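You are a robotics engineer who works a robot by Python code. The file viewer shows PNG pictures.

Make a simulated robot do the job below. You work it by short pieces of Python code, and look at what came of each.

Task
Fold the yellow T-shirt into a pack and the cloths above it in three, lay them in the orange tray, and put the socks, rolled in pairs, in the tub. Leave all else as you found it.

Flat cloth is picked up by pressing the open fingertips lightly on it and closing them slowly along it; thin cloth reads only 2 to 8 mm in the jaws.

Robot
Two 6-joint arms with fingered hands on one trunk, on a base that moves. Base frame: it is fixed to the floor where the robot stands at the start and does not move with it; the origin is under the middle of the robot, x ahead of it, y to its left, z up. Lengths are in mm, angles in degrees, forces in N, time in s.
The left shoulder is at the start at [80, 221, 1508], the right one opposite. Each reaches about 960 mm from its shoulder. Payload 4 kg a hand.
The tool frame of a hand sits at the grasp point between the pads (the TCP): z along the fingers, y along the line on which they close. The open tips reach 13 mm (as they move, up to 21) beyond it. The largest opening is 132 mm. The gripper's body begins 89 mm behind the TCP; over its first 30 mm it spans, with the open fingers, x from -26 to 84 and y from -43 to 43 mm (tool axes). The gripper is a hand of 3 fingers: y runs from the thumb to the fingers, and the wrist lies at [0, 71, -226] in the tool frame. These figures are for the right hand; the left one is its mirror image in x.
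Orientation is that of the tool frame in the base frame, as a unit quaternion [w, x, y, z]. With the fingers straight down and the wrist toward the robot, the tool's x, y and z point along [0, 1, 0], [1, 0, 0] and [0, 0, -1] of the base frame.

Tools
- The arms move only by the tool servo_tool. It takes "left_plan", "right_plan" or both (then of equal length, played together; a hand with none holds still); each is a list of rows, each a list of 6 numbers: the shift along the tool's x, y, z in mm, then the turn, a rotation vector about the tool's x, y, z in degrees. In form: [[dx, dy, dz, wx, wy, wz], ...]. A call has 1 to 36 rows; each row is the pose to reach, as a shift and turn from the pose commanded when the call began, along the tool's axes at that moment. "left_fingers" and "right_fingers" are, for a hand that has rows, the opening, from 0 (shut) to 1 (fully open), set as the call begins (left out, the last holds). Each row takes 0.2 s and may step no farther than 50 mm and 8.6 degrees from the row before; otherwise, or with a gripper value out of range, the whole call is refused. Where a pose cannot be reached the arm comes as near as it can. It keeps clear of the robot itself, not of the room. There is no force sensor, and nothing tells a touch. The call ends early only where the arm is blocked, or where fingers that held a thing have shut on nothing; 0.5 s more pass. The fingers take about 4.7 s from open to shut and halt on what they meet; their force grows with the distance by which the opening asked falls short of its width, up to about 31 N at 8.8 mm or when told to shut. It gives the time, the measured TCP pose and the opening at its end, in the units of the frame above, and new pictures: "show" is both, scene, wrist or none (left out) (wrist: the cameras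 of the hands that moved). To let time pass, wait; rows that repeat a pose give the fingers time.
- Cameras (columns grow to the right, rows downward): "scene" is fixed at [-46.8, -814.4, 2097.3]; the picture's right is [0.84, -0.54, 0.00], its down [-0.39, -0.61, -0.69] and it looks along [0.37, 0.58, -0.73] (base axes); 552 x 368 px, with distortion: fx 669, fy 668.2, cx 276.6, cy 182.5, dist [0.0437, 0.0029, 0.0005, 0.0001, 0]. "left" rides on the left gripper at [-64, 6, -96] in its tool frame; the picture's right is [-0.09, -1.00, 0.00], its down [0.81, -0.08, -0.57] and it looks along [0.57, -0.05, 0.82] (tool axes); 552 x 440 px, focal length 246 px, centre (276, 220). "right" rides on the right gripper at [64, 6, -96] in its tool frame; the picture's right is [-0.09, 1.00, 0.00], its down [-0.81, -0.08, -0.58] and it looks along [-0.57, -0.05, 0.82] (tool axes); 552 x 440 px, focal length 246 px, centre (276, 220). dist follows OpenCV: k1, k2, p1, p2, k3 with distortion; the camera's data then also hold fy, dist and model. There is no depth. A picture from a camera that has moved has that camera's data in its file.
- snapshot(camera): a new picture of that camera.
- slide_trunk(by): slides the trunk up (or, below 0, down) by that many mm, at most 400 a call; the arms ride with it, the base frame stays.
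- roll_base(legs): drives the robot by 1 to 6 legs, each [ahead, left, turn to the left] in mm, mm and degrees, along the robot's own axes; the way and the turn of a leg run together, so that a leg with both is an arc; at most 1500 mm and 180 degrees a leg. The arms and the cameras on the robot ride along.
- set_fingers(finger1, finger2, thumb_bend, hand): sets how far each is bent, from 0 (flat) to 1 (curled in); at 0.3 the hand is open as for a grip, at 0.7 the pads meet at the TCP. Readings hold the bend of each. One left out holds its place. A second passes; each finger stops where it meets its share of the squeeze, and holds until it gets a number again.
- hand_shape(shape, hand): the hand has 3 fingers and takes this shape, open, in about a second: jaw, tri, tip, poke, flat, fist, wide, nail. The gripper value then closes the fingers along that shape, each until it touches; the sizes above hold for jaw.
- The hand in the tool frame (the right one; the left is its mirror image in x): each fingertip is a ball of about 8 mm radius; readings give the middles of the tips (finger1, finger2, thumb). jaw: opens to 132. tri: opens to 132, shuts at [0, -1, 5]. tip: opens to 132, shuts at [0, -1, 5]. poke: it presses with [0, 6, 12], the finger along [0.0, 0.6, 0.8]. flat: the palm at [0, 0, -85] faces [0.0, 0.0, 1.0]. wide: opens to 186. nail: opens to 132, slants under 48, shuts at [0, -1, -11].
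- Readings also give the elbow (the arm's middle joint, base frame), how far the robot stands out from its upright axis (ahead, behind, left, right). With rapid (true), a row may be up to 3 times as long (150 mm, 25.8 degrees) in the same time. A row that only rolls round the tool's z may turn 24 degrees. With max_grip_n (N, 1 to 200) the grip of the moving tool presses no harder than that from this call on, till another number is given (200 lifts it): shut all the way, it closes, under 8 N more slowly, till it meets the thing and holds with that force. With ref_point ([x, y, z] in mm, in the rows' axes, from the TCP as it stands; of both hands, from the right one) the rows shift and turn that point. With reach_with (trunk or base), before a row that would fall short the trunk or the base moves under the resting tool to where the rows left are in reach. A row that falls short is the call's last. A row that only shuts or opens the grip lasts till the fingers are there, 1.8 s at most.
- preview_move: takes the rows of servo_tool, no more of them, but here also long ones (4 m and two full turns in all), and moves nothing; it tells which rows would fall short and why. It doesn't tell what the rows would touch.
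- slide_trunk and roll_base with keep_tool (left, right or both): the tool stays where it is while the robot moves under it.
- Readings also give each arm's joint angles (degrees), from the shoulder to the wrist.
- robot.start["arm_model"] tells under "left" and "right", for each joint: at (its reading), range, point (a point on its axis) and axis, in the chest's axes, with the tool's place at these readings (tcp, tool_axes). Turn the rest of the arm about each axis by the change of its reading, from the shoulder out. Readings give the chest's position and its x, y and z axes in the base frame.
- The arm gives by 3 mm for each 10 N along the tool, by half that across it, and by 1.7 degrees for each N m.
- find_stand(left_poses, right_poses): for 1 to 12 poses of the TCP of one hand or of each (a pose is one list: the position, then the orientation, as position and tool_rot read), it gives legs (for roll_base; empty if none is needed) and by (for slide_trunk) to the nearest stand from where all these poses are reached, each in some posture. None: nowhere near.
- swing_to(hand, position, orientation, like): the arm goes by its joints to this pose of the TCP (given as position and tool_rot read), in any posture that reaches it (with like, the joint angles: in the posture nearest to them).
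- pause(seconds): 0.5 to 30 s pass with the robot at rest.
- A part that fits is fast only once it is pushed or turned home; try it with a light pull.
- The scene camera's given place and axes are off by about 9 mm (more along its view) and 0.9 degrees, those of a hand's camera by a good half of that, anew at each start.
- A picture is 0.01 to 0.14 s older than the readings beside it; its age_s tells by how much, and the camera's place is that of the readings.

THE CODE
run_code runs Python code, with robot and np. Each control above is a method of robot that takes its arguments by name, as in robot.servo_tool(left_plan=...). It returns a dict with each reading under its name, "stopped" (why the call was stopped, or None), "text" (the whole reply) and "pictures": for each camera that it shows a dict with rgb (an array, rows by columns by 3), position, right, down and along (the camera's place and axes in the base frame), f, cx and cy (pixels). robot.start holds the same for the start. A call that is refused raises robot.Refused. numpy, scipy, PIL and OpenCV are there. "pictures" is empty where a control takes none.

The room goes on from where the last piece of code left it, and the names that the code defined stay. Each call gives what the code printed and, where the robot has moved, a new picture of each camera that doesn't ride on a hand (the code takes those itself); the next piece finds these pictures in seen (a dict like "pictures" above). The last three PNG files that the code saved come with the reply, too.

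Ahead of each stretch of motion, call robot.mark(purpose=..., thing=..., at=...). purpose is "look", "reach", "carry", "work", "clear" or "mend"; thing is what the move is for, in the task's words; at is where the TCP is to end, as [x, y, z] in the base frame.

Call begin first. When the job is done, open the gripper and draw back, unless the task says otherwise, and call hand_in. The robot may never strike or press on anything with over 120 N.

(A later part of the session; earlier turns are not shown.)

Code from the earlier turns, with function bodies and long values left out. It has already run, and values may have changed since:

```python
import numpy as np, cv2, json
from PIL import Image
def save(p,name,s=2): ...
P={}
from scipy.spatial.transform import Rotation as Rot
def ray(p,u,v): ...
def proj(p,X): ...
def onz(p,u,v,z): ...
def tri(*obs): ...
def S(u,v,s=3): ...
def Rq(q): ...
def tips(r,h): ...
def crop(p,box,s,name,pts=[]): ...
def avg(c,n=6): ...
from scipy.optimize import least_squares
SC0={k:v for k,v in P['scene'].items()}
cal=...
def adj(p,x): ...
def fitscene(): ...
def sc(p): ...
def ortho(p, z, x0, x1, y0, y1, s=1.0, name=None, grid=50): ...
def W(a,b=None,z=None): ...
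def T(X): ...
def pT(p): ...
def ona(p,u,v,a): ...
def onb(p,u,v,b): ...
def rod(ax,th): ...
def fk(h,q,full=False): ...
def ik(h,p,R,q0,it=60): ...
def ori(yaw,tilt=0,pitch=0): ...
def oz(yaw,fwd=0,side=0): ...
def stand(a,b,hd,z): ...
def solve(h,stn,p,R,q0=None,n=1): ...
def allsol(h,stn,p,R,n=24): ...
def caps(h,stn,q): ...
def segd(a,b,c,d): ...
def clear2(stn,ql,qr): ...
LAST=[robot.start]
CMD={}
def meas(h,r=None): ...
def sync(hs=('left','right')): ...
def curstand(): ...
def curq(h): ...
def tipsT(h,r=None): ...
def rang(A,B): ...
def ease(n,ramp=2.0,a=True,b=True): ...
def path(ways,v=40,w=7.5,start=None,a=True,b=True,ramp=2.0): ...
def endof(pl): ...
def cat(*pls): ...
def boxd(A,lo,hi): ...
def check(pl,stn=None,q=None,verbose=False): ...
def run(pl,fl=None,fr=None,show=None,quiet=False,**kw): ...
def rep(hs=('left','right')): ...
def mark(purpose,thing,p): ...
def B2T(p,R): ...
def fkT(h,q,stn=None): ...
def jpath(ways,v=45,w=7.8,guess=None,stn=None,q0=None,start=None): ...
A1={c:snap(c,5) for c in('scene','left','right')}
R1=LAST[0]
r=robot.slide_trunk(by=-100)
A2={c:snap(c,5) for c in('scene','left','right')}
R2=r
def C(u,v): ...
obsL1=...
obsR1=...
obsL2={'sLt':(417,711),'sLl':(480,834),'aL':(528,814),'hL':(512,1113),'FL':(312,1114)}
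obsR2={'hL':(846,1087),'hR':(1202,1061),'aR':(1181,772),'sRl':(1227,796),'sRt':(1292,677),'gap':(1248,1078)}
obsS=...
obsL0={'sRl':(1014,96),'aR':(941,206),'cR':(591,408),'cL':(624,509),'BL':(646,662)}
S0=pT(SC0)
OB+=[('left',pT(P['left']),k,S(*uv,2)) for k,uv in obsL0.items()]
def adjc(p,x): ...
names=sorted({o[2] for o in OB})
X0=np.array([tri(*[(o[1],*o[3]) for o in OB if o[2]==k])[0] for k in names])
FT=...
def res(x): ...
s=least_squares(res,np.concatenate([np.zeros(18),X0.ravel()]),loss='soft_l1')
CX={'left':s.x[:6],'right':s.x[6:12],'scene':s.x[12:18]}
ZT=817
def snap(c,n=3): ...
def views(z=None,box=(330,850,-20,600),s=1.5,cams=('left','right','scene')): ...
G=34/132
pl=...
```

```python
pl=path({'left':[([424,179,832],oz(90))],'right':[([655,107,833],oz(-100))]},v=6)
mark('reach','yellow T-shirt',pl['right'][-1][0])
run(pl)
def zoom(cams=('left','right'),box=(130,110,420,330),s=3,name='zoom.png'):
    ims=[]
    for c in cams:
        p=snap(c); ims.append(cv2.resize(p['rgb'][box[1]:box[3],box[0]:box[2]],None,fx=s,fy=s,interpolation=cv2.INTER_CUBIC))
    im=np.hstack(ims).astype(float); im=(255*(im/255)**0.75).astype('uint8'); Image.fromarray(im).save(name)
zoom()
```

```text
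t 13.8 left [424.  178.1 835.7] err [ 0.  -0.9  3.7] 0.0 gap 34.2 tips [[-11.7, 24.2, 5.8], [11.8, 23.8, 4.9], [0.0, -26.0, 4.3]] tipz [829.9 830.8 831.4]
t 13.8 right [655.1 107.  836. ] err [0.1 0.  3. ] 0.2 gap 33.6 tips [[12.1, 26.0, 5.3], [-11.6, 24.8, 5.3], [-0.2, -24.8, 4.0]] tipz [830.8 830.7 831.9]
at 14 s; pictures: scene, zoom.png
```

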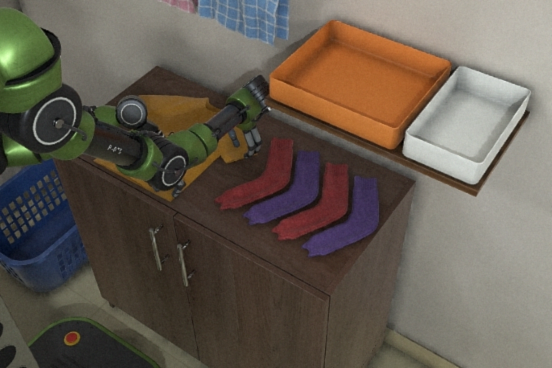

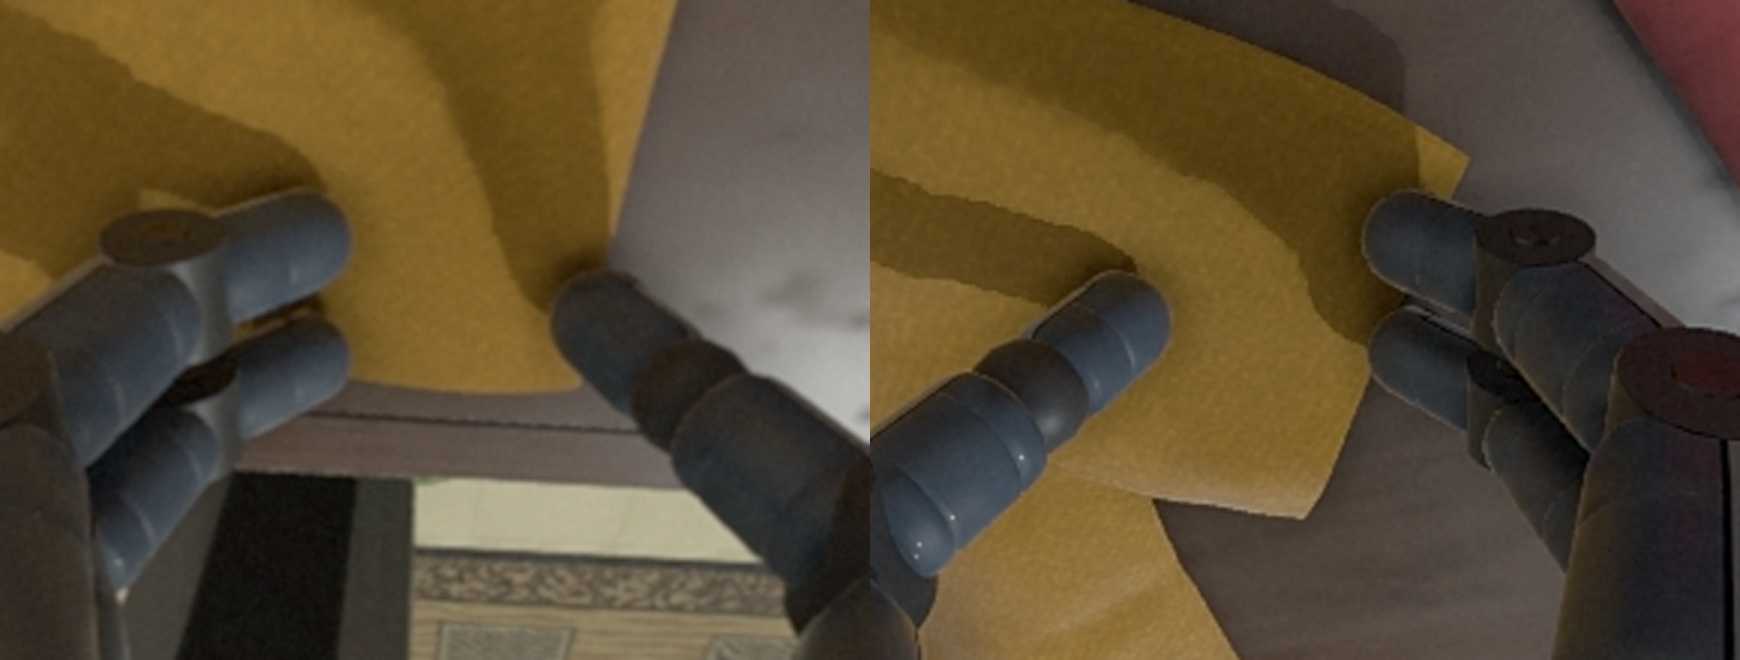

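```python
def lin(h,d,n,hold=0,R=None):
    p,R0=CMD[h]; return [(p+np.array(d,float)*min(1,(i+1)/n),R0) for i in range(n+hold)]
pl={'left':lin('left',[0,10,1.2],5,2),'right':lin('right',[1.7,10,1.2],5,2)}
mark('reach','yellow T-shirt',pl['right'][-1][0])
r=run(pl,fl=0,fr=0)
print(r['text'])
zoom()
```

```text
t 15.9 left [424.9 188.7 836.5] err [ 0.9 -0.3  3.3] 0.2 gap 0.0 tips [[-12.2, 9.3, 5.9], [11.6, 7.9, 4.1], [0.2, -5.7, 4.1]] tipz [830.6 832.3 832.4]
t 15.9 right [656.8 116.5 836.2] err [ 0.1 -0.5  2. ] 0.2 gap 0.0 tips [[12.0, 2.2, 5.1], [-12.0, 9.0, 5.7], [0.4, -9.7, 4.5]] tipz [831.1 830.5 831.7]
time: 15.9
left_position: [314.3, 342.6, 836.5]
left_tool_rot: [0.002, -0.204, 0.979, 0.0]
left_finger_gap: 0.0
left_shape: jaw
left_bend: [0.7, 0.7, 0.7]
left_fingertips: [[-12.2, 9.3, 5.9], [11.6, 7.9, 4.1], [0.2, -5.7, 4.1]]
left_joint angles: [-35.3, 7.0, 0.0, 93.1, 32.7, -76.4, 124.0]
left_elbow: [-53.0, 477.0, 1040.0]
right_position: [555.7, 369.0, 836.2]
right_tool_rot: [-0.001, 0.993, 0.118, 0.001]
right_finger_gap: 0.0
right_shape: jaw
right_bend: [0.72, 0.69, 0.7]
right_fingertips: [[12.0, 2.2, 5.1], [-12.0, 9.0, 5.7], [0.4, -9.7, 4.5]]
right_joint angles: [1.9, 31.2, 0.0, 57.7, 39.8, -83.8, 95.5]
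right_elbow: [254.0, 173.0, 1107.0]
left joints allow a turn about the tool's z of: [70.0, -40.0]
right joints allow a turn about the tool's z of: [70.0, -50.0]
trunk travel left (down, up): [-660.0, 180.0]
robot x, y, heading: [-119.2, 258.3, 23.7]
stands out: [750.0, 290.0, 320.0, 300.0]
chest position: [-116.8, 259.6, 1407.8]
chest axes: [[0.9162, 0.4008, -0.0013], [-0.4008, 0.9162, 0.0005], [0.0014, 0.0001, 1.0]]
at 16 s; pictures: scene, zoom.png
```

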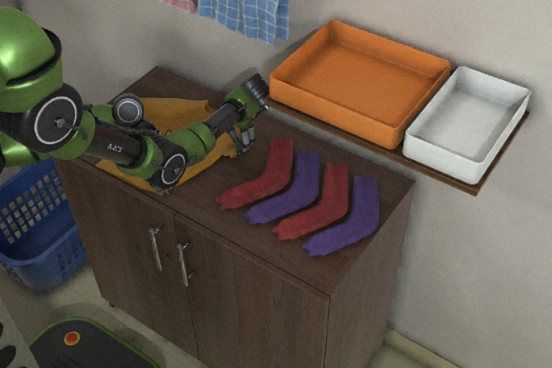

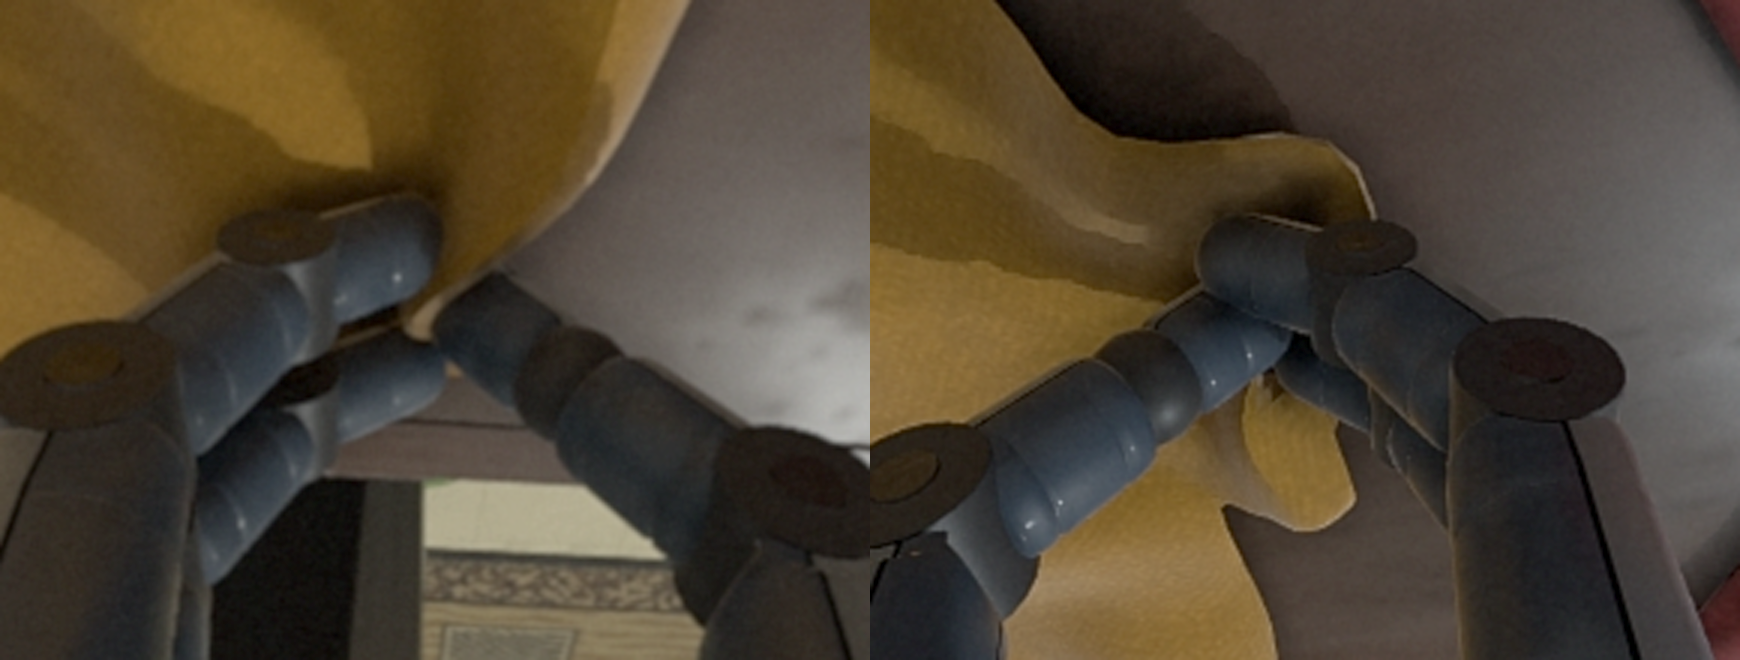

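```python
pl=path({'left':[([424,196,856],oz(90))],'right':[([656,128,872],oz(-100))]},v=14)
mark('work','yellow T-shirt',pl['right'][-1][0])
r=run(pl)
V=views(); zoom()
```

```text
t 17.9 left [424.3 196.1 855.5] err [ 0.3  0.1 -0.5] 0.1 gap 0.0 tips [[-12.2, 9.3, 5.9], [11.9, 6.7, 3.7], [0.4, -5.6, 3.2]] tipz [849.6 851.8 852.3]
t 17.9 right [656.  128.1 870.5] err [-0.   0.1 -1.5] 0.2 gap 0.0 tips [[12.1, -0.9, 2.5], [-11.8, 8.1, 5.9], [-0.7, -2.8, 1.2]] tipz [868.  864.6 869.3]
at 19 s; pictures: scene, hands.png, top.png, zoom.png
```

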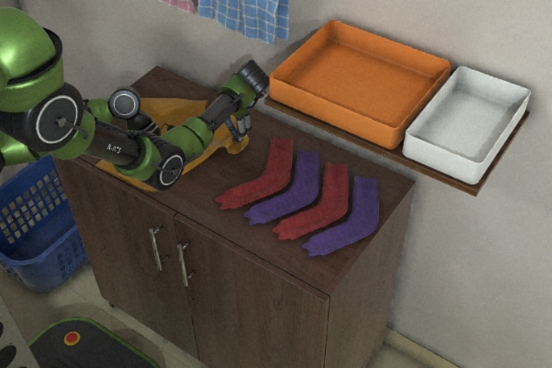

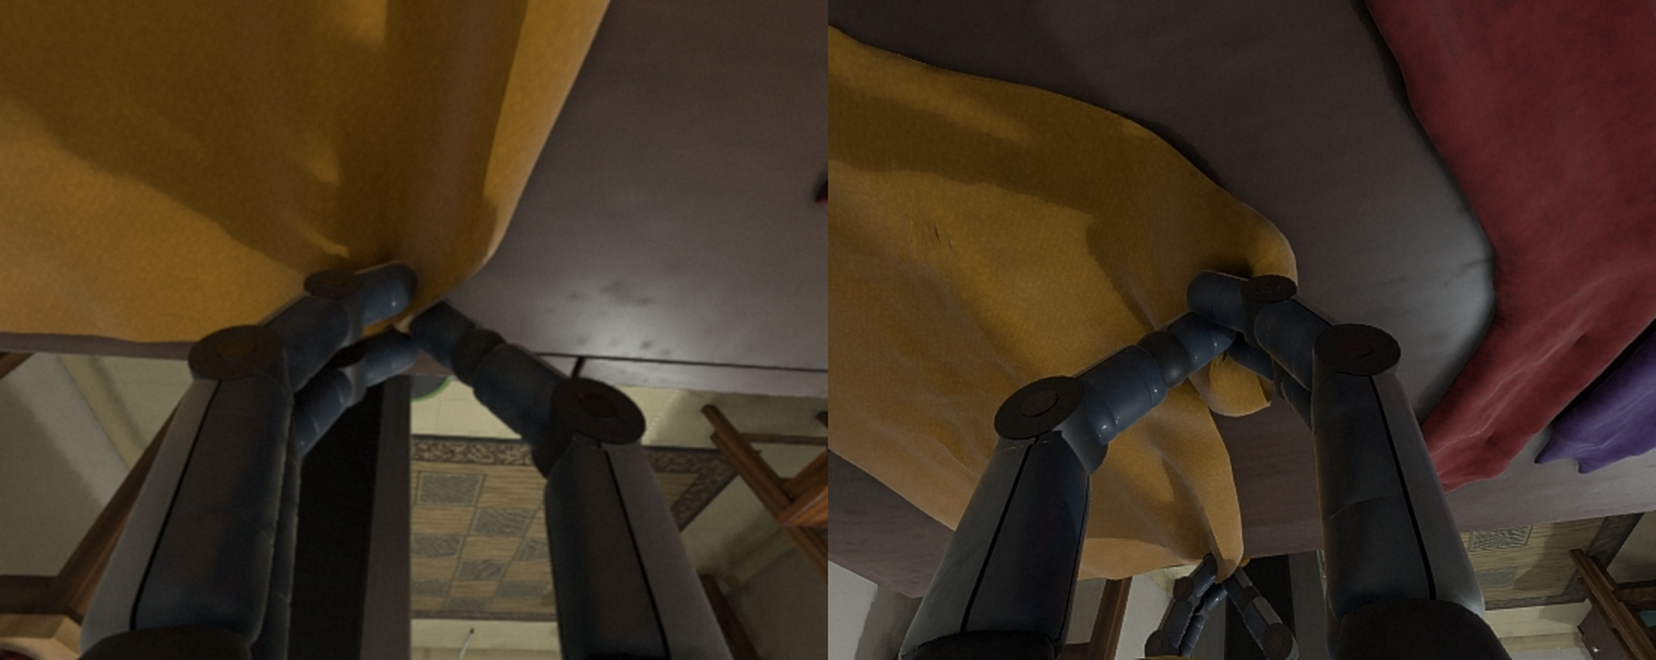

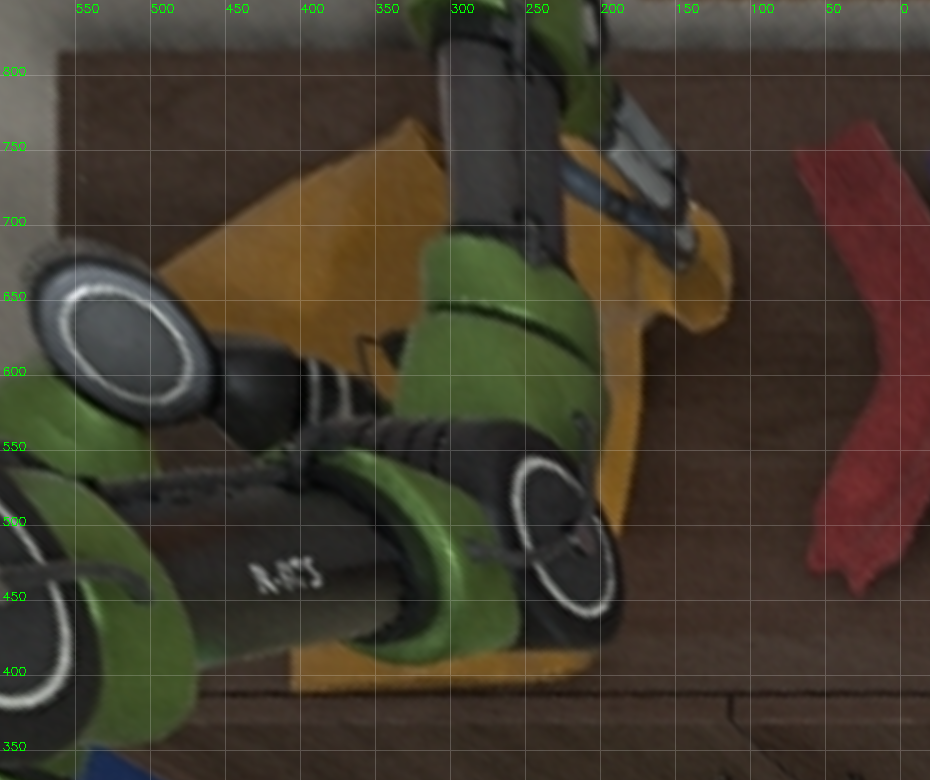

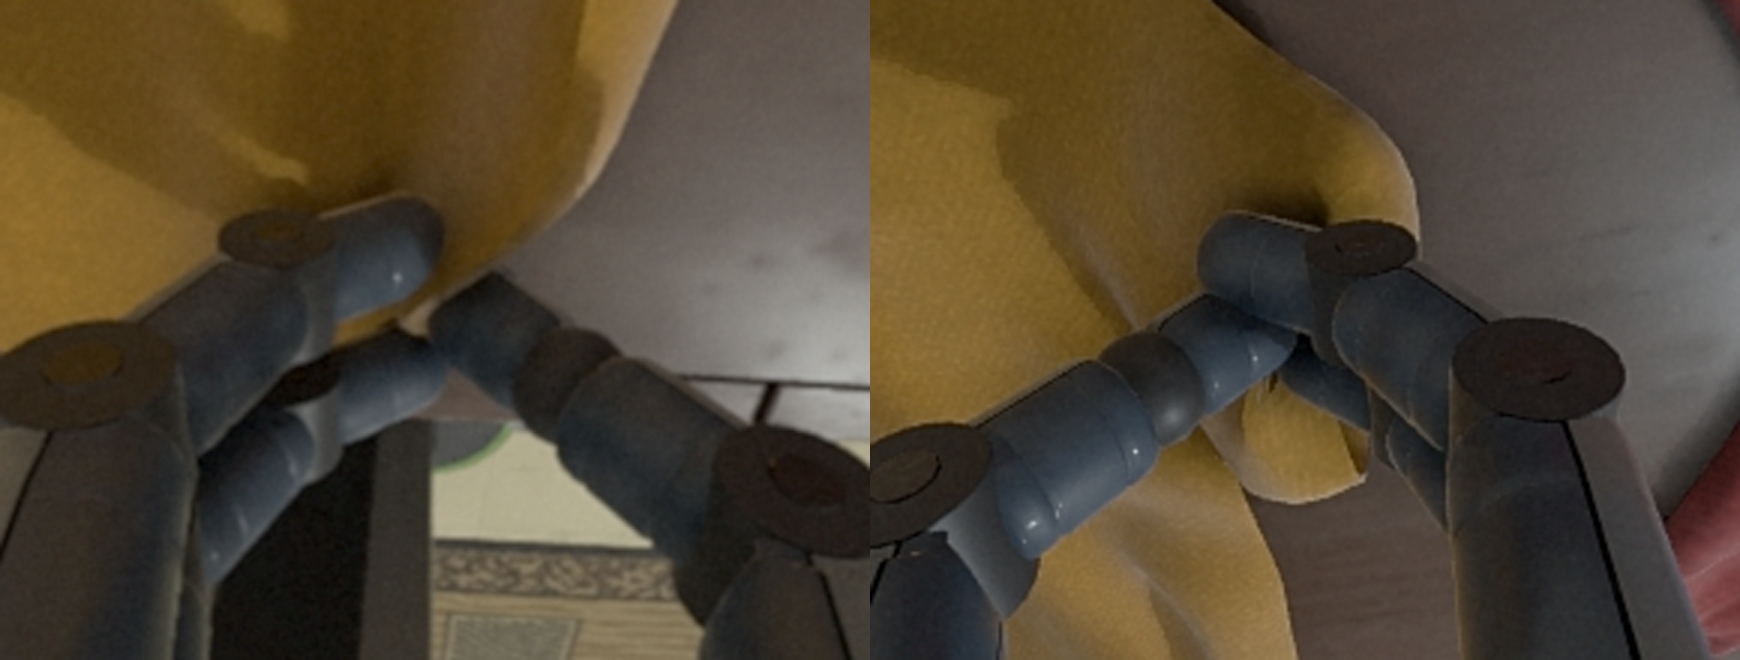

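```python
pl=path({'left':[([420,206,863],oz(90)),([416,218,864],oz(90)),([413,233,857],oz(90)),([412,245,846],oz(90))],
         'right':[([651,165,900],oz(-97)),([646,220,908],oz(-92)),([643,272,886],oz(-88)),([642,303,850],oz(-85))]},v=20)
check(pl)
mark('work','yellow T-shirt',pl['right'][-1][0])
r=run(pl)
V=views(); zoom()
```

```text
rows 12 {'left': [0.0, 0.0, 32.4, 1.1], 'right': [0.0, 0.0, 23.6, 4.5]} arms 25 {'shelf': (49, 'r', 3, 0), 'trayfront': (84, 'r', 2, 0), 'wall': (87, 'r', 6, 0), 'top': (96, 'l', 4, 11)}
   q {'left': [-29.0, 1.0, 101.0, 35.0, -82.0, 121.0], 'right': [-16.0, 38.0, 49.0, 40.0, -80.0, 97.0]}
t 21.6 left [411.8 245.2 845.7] err [-0.2  0.2 -0.3] 0.1 gap 0.0 tips [[-12.2, 9.3, 5.9], [11.9, 6.7, 3.7], [0.4, -5.6, 3.2]] tipz [839.8 842.  842.5]
t 21.6 right [641.8 303.9 849.3] err [-0.2  0.9 -0.7] 0.3 gap 0.0 tips [[12.1, -0.9, 2.5], [-11.8, 8.1, 5.9], [-0.7, -2.8, 1.2]] tipz [846.8 843.4 848.1]
at 22 s; pictures: scene, hands.png, top.png, zoom.png
```

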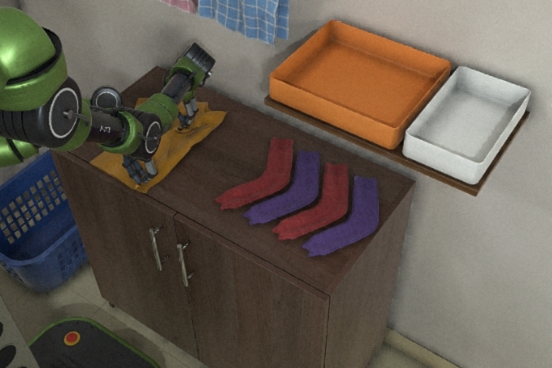

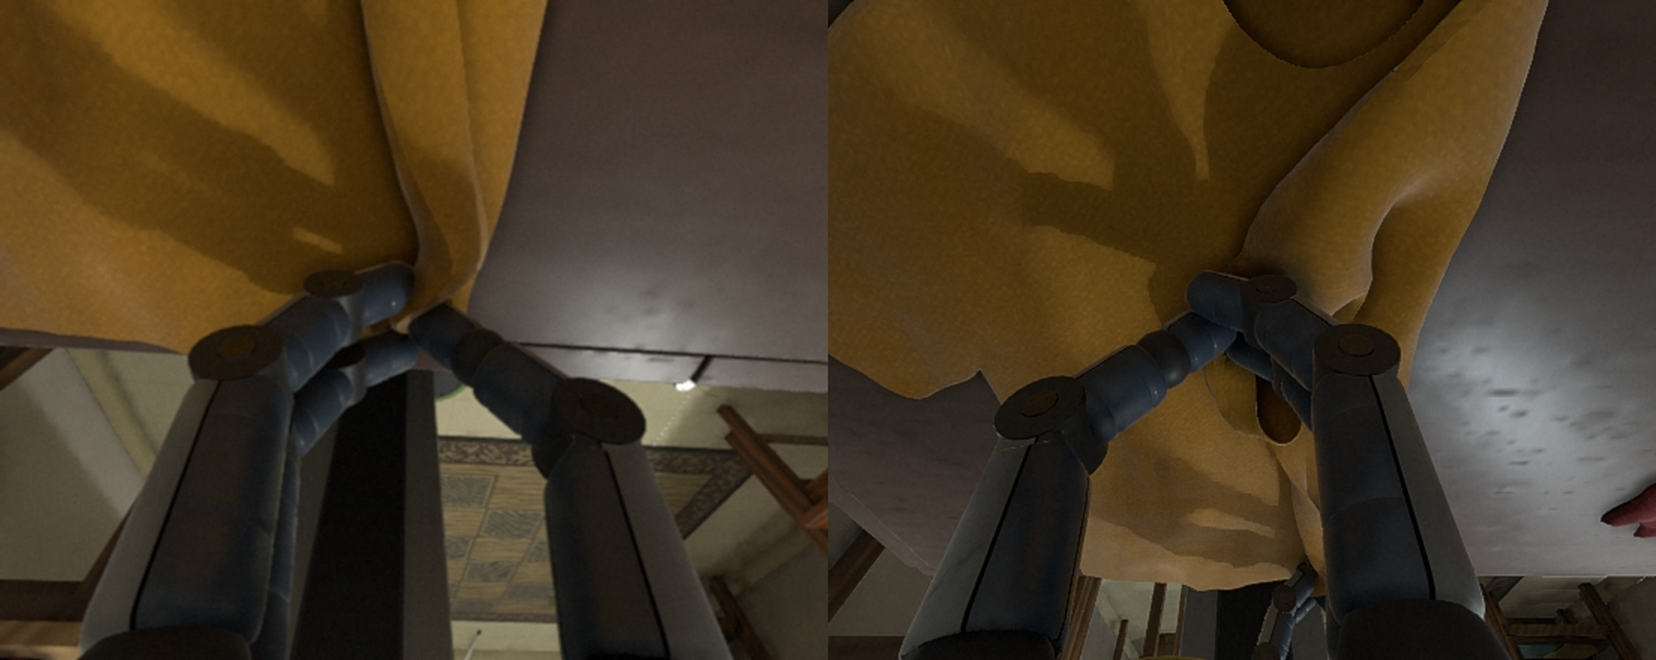

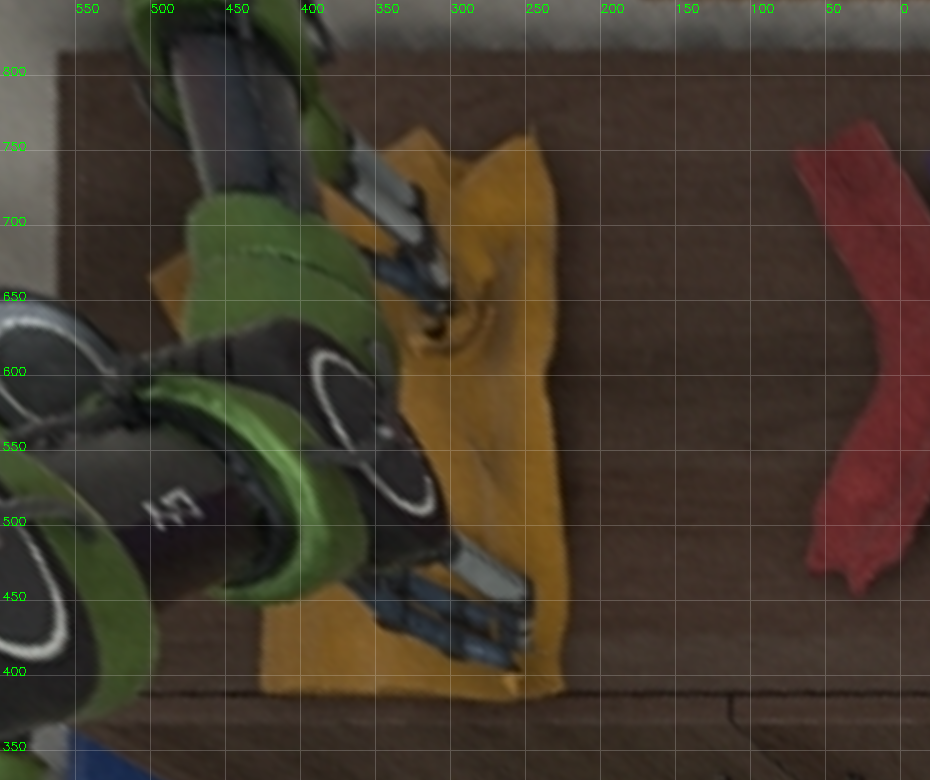

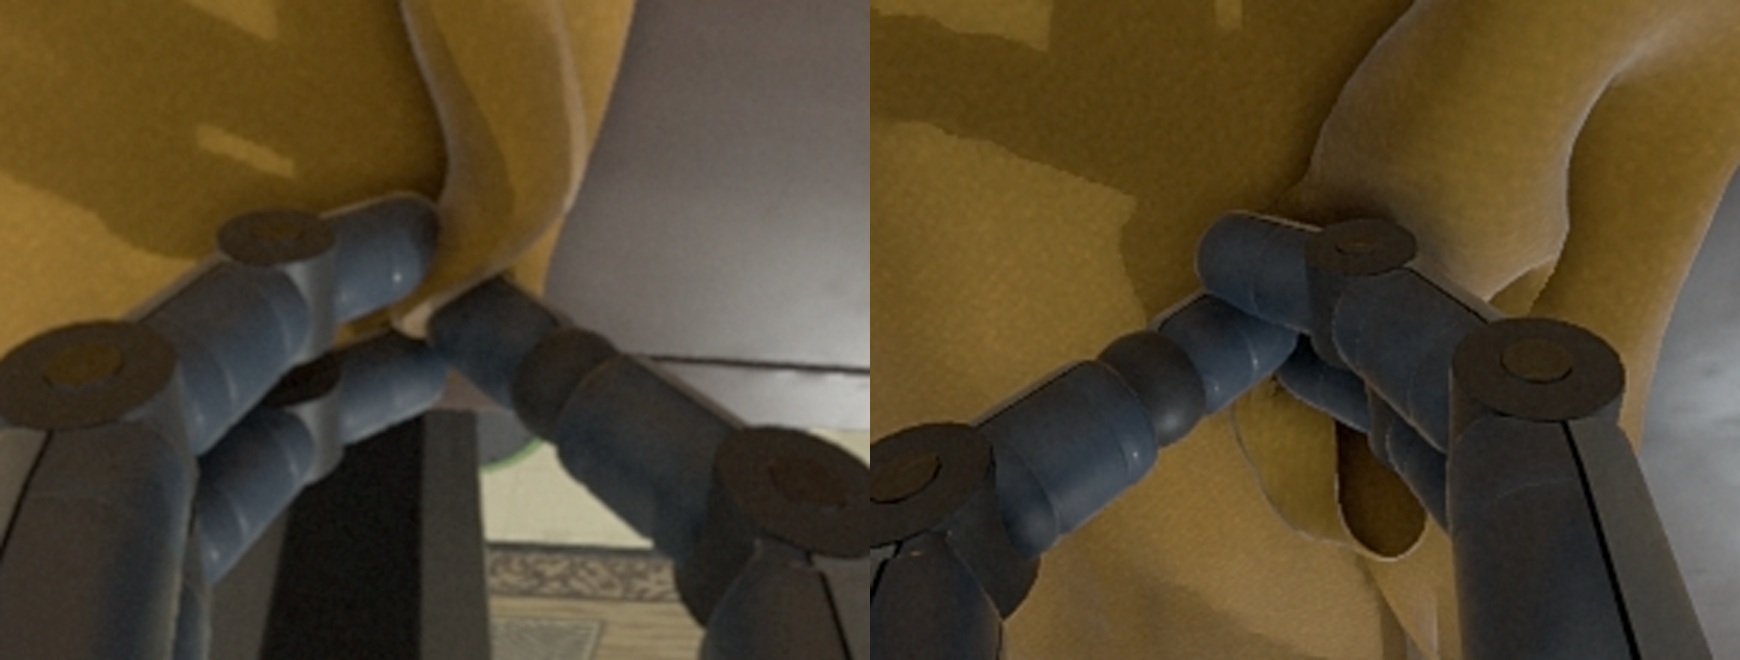

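```python
pl=path({'left':[([412,262,846],oz(90)),([412,285,850],oz(90))],
         'right':[([642,325,848],oz(-85)),([642,352,852],oz(-85))]},v=8,b=False)
pl2=path({'left':[([420,330,885],oz(90,5)),([520,470,985],oz(90,25))],
         'right':[([630,362,890],oz(-85,8)),([530,300,985],oz(-88,30))]},v=[25,38],start=endof(pl),a=False)
pl=cat(pl,pl2); check(pl)
mark('clear','yellow T-shirt',pl['right'][-1][0])
r=run(pl,fl=G,fr=G)
V=views()
```

```text
rows 16 {'left': [0.0, 0.0, 15.6, 4.5], 'right': [0.0, 0.0, 30.8, 9.2]} arms 22 {'shelf': (186, 'r', 1, 0), 'trayfront': (202, 'r', 1, 0), 'wall': (98, 'r', 6, 6), 'top': (96, 'l', 4, 0)}
   q {'left': [6.0, 1.0, 122.0, 43.0, -99.0, 92.0], 'right': [-25.0, 5.0, 116.0, 25.0, -80.0, 108.0]}
t 26.0 left [520.6 470.5 984.4] err [ 0.6  0.5 -0.6] 0.2 gap 34.6 tips [[-12.2, 24.5, 4.3], [12.5, 25.1, 5.0], [0.3, -26.1, 4.6]] tipz [985.6 974.5 980.1]
t 26.0 right [530.5 301.1 984.3] err [ 0.5  1.1 -0.7] 0.2 gap 33.6 tips [[12.0, 24.3, 5.1], [-12.0, 24.8, 5.0], [-0.2, -26.0, 3.7]] tipz [986.3 974.5 980.5]
at 26 s; pictures: scene, hands.png, top.png
```

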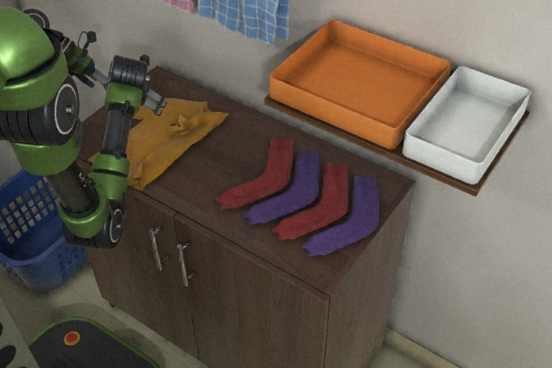

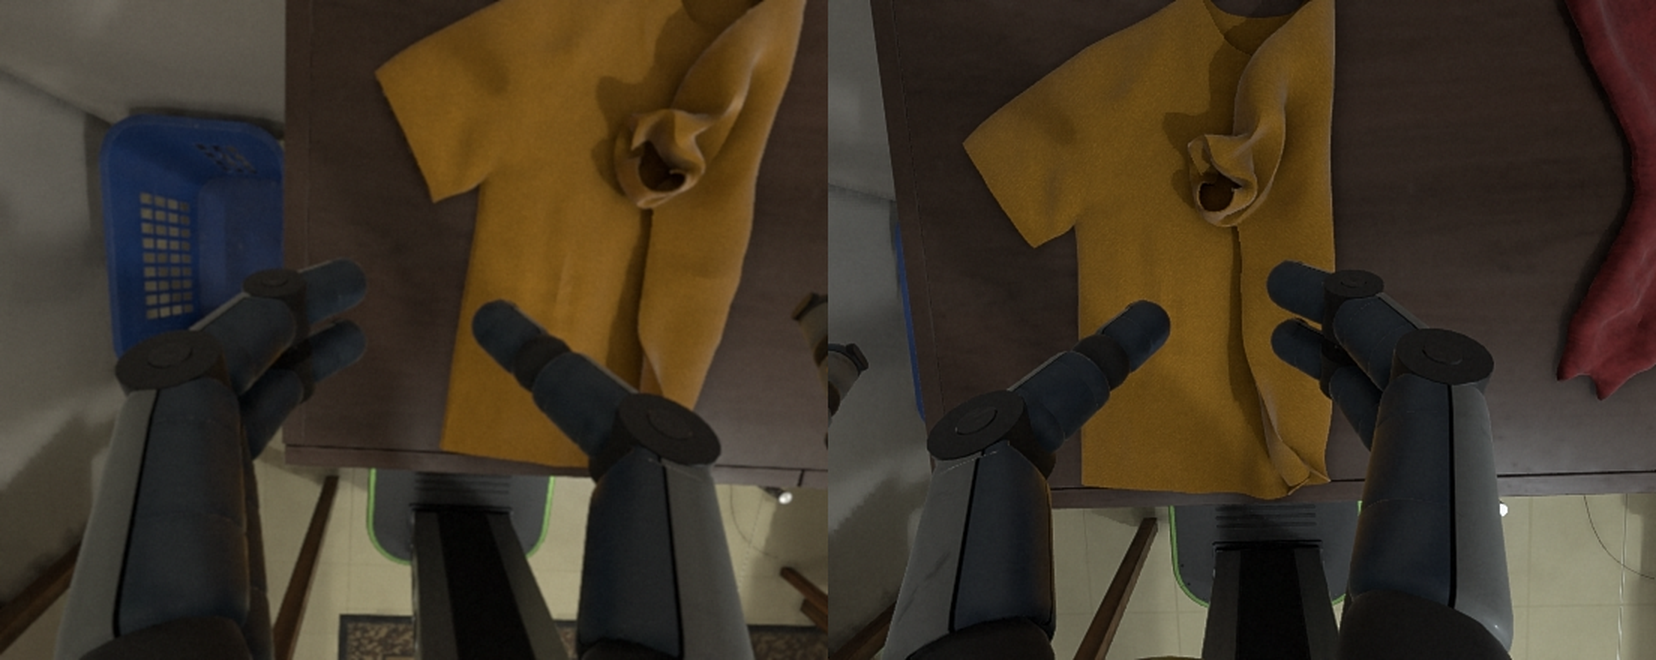

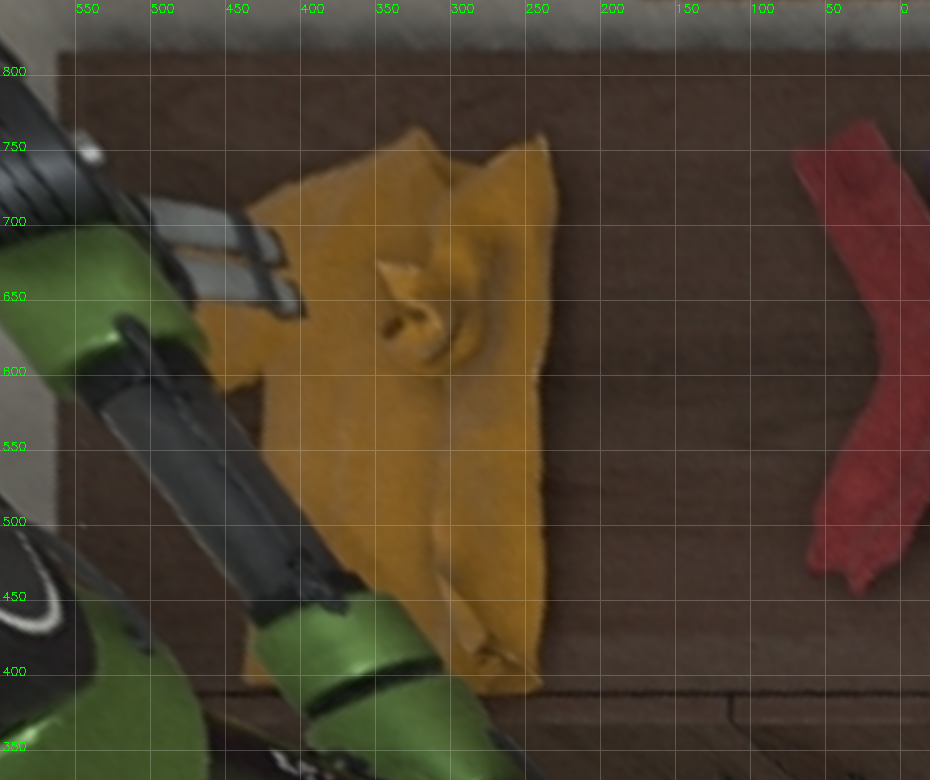

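```python
def bright(im,g=0.7): return (255*(im.astype(float)/255)**g).astype('uint8')
a=crop(V['left'],(380,30,530,180),6,'a.png'); b=crop(V['right'],(200,30,350,180),6,'a.png')
Image.fromarray(bright(np.hstack([a,b]))).save('a.png')
a=crop(V['scene'],(110,90,240,200),8,'b.png'); Image.fromarray(bright(a)).save('b.png')
Image.fromarray(bright(np.hstack([ortho(V[c],ZT+5,360,800,180,560,2) for c in('left','right')]))).save('c.png')
```

```text
at 26 s; pictures: a.png, b.png, c.png
```

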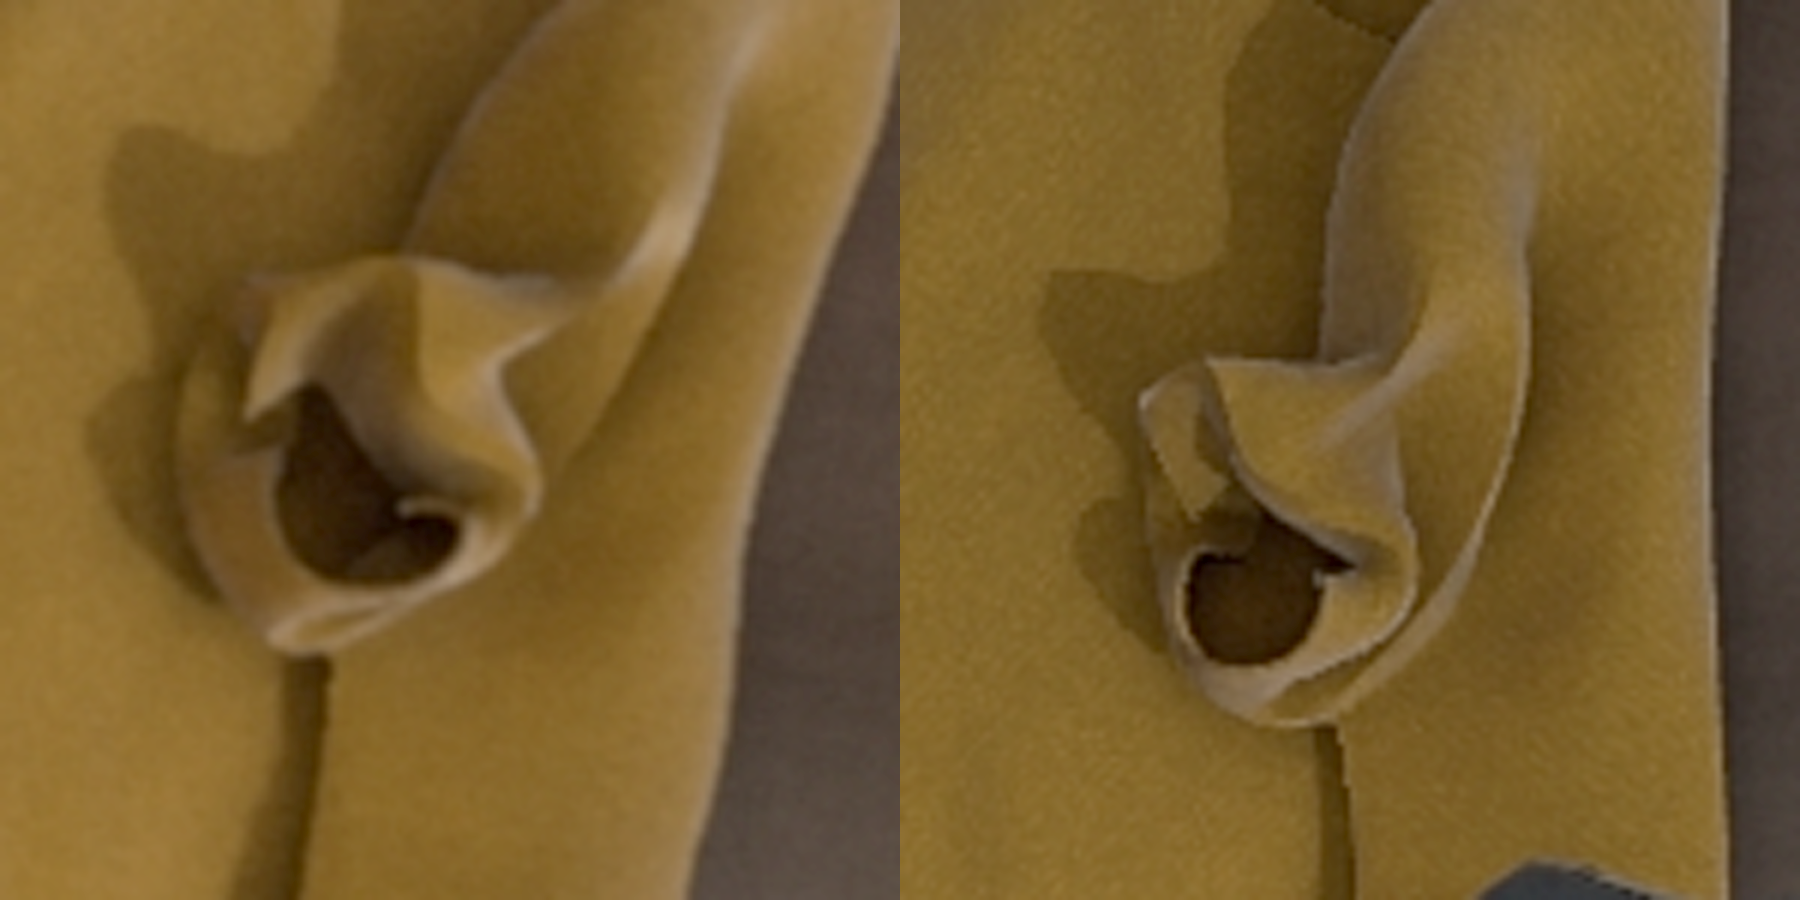

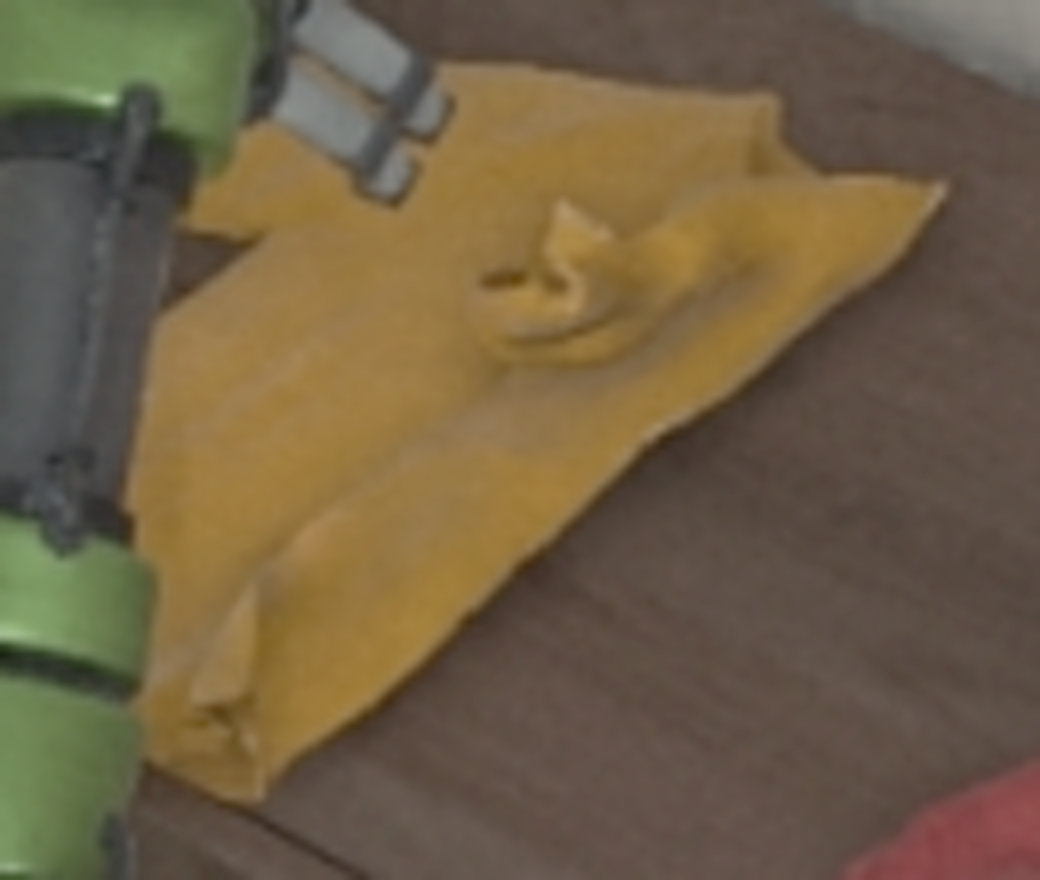

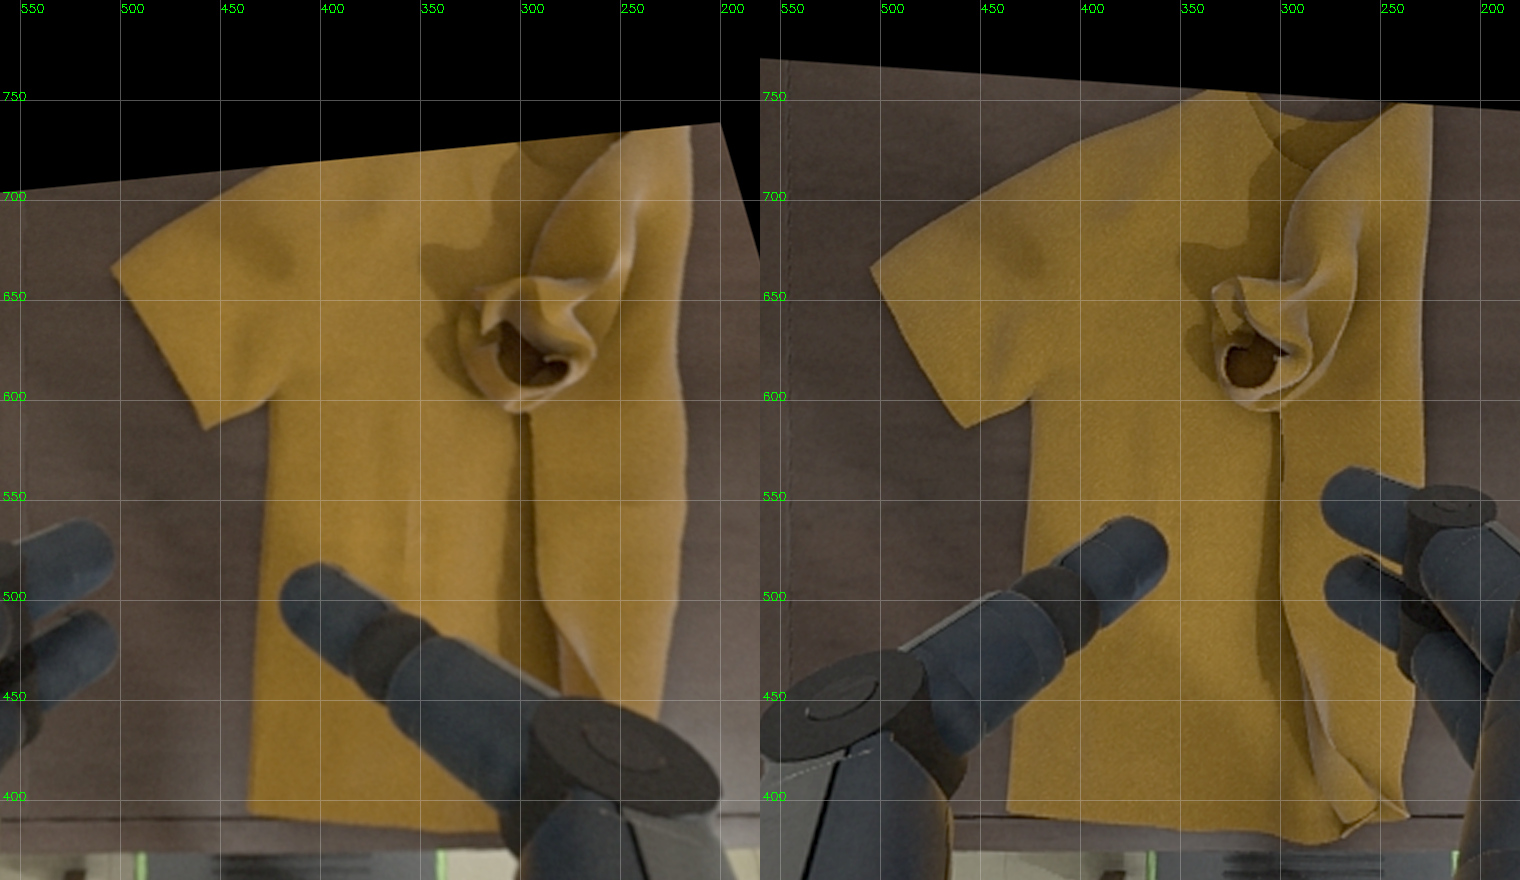

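```python
def cz(u,v,box,s): return box[0]+(u+.5)/s-.5, box[1]+(v+.5)/s-.5
bl,br,bs=(380,30),(200,30),(110,90)
print(tri((V['left'],*cz(410,258,bl,6)),(V['right'],*cz(312,358,br,6)),(V['scene'],*cz(565,200,bs,8))))
print(tri((V['left'],*cz(247,420,bl,6)),(V['right'],*cz(243,405,br,6))))
print(tri((V['left'],*cz(400,510,bl,6)),(V['right'],*cz(418,575,br,6))))
print(tri((V['left'],*cz(330,660,bl,6)),(V['right'],*cz(438,728,br,6))))
def tcp_for(tip,R,off): return np.array(tip,float)-R@np.array(off,float)
RLs=oz(90,0,15)   # fingers leaned to +b lifts the thumb? check
for side in(15,-15):
    R=oz(90,0,side); print(side,R@[0,25,5],R@[0,-25,4],R@[0,71,-226])
RLs=oz(90,0,-12); F=[0,25,5]
RRh=oz(-130)
pl=path({'left':[(tcp_for([610,330,915],oz(90,8,-8),F),oz(90,8,-8)),(tcp_for([636,266,880],RLs,F),RLs),(tcp_for([636,262,846],RLs,F),RLs)],
         'right':[([505,262,915],oz(-112,10)),([500,262,868],RRh),([502,264,842],RRh)]},v=[40,28,14])
q=check(pl)
pl2=path({'left':[(tcp_for([636,275,840],RLs,F),RLs),(tcp_for([638,385,839],RLs,F),RLs)]},v=16,start=endof(pl))
check(pl2,q=q);
```

```text
(array([646.8, 317. , 857. ]), [0.5, 0.5, 0.4])
(array([634.5, 330. , 846.4]), [9.3, 9.3])
(array([615.1, 301.6, 842.6]), [0.9, 0.9])
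(array([592.3, 299.9, 828.6]), [0.3, 0.3])
15 [ 0.  25.4  1.6] [ -0.  -23.1 -10.3] [  0.   10.1 236.7]
-15 [  0.   22.9 -11.3] [ -0.  -25.2   2.6] [  0.  127.1 199.9]
rows 14 {'left': [0.0, 0.0, 16.5, 8.6], 'right': [0.0, 0.0, 22.1, 7.4]} arms 34 {'shelf': (193, 'r', 3, 6), 'trayfront': (206, 'r', 3, 6), 'wall': (104, 'l', 6, 9), 'top': (92, 'r', 4, 13)}
   q {'left': [-15.0, 35.0, 52.0, 52.0, -76.0, 97.0], 'right': [-21.0, 4.0, 97.0, 20.0, -67.0, 149.0]}
rows 10 {'left': [0.0, 0.0, 28.6, 1.5]} arms 40 {'shelf': (306, 'l', 4, 0), 'trayfront': (332, 'l', 4, 0), 'wall': (102, 'l', 6, 8), 'top': (97, 'l', 4, 9)}
   q {'left': [-3.0, 31.0, 57.0, 52.0, -86.0, 90.0]}
at 26 s; pictures: none, as the robot has not moved
```

```python
pl=path({'left':[(tcp_for([610,330,915],oz(90,8,-8),F),oz(90,8,-8)),(tcp_for([634,268,880],RLs,F),RLs),(tcp_for([634,264,845],RLs,F),RLs)],
         'right':[([507,266,915],oz(-112,10)),([508,268,868],RRh),([508,268,838],RRh)]},v=[40,28,13])
mark('mend','yellow T-shirt',pl['left'][-1][0])
run(pl); zoom(box=(60,60,490,380),s=2)
```

```text
t 29.8 left [633.7 239.9 854.3] err [-0.3 -0.7 -0.8] 0.4 gap 34.2 tips [[-12.2, 24.5, 4.3], [12.5, 25.1, 5.0], [0.3, -26.1, 4.6]] tipz [845.  844.2 855.2]
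t 29.8 right [508.1 268.  838.7] err [ 0.1 -0.   0.7] 0.3 gap 34.6 tips [[12.0, 24.3, 5.1], [-12.0, 24.8, 5.0], [-0.2, -26.0, 3.7]] tipz [833.6 833.8 834.9]
at 30 s; pictures: scene, zoom.png
```

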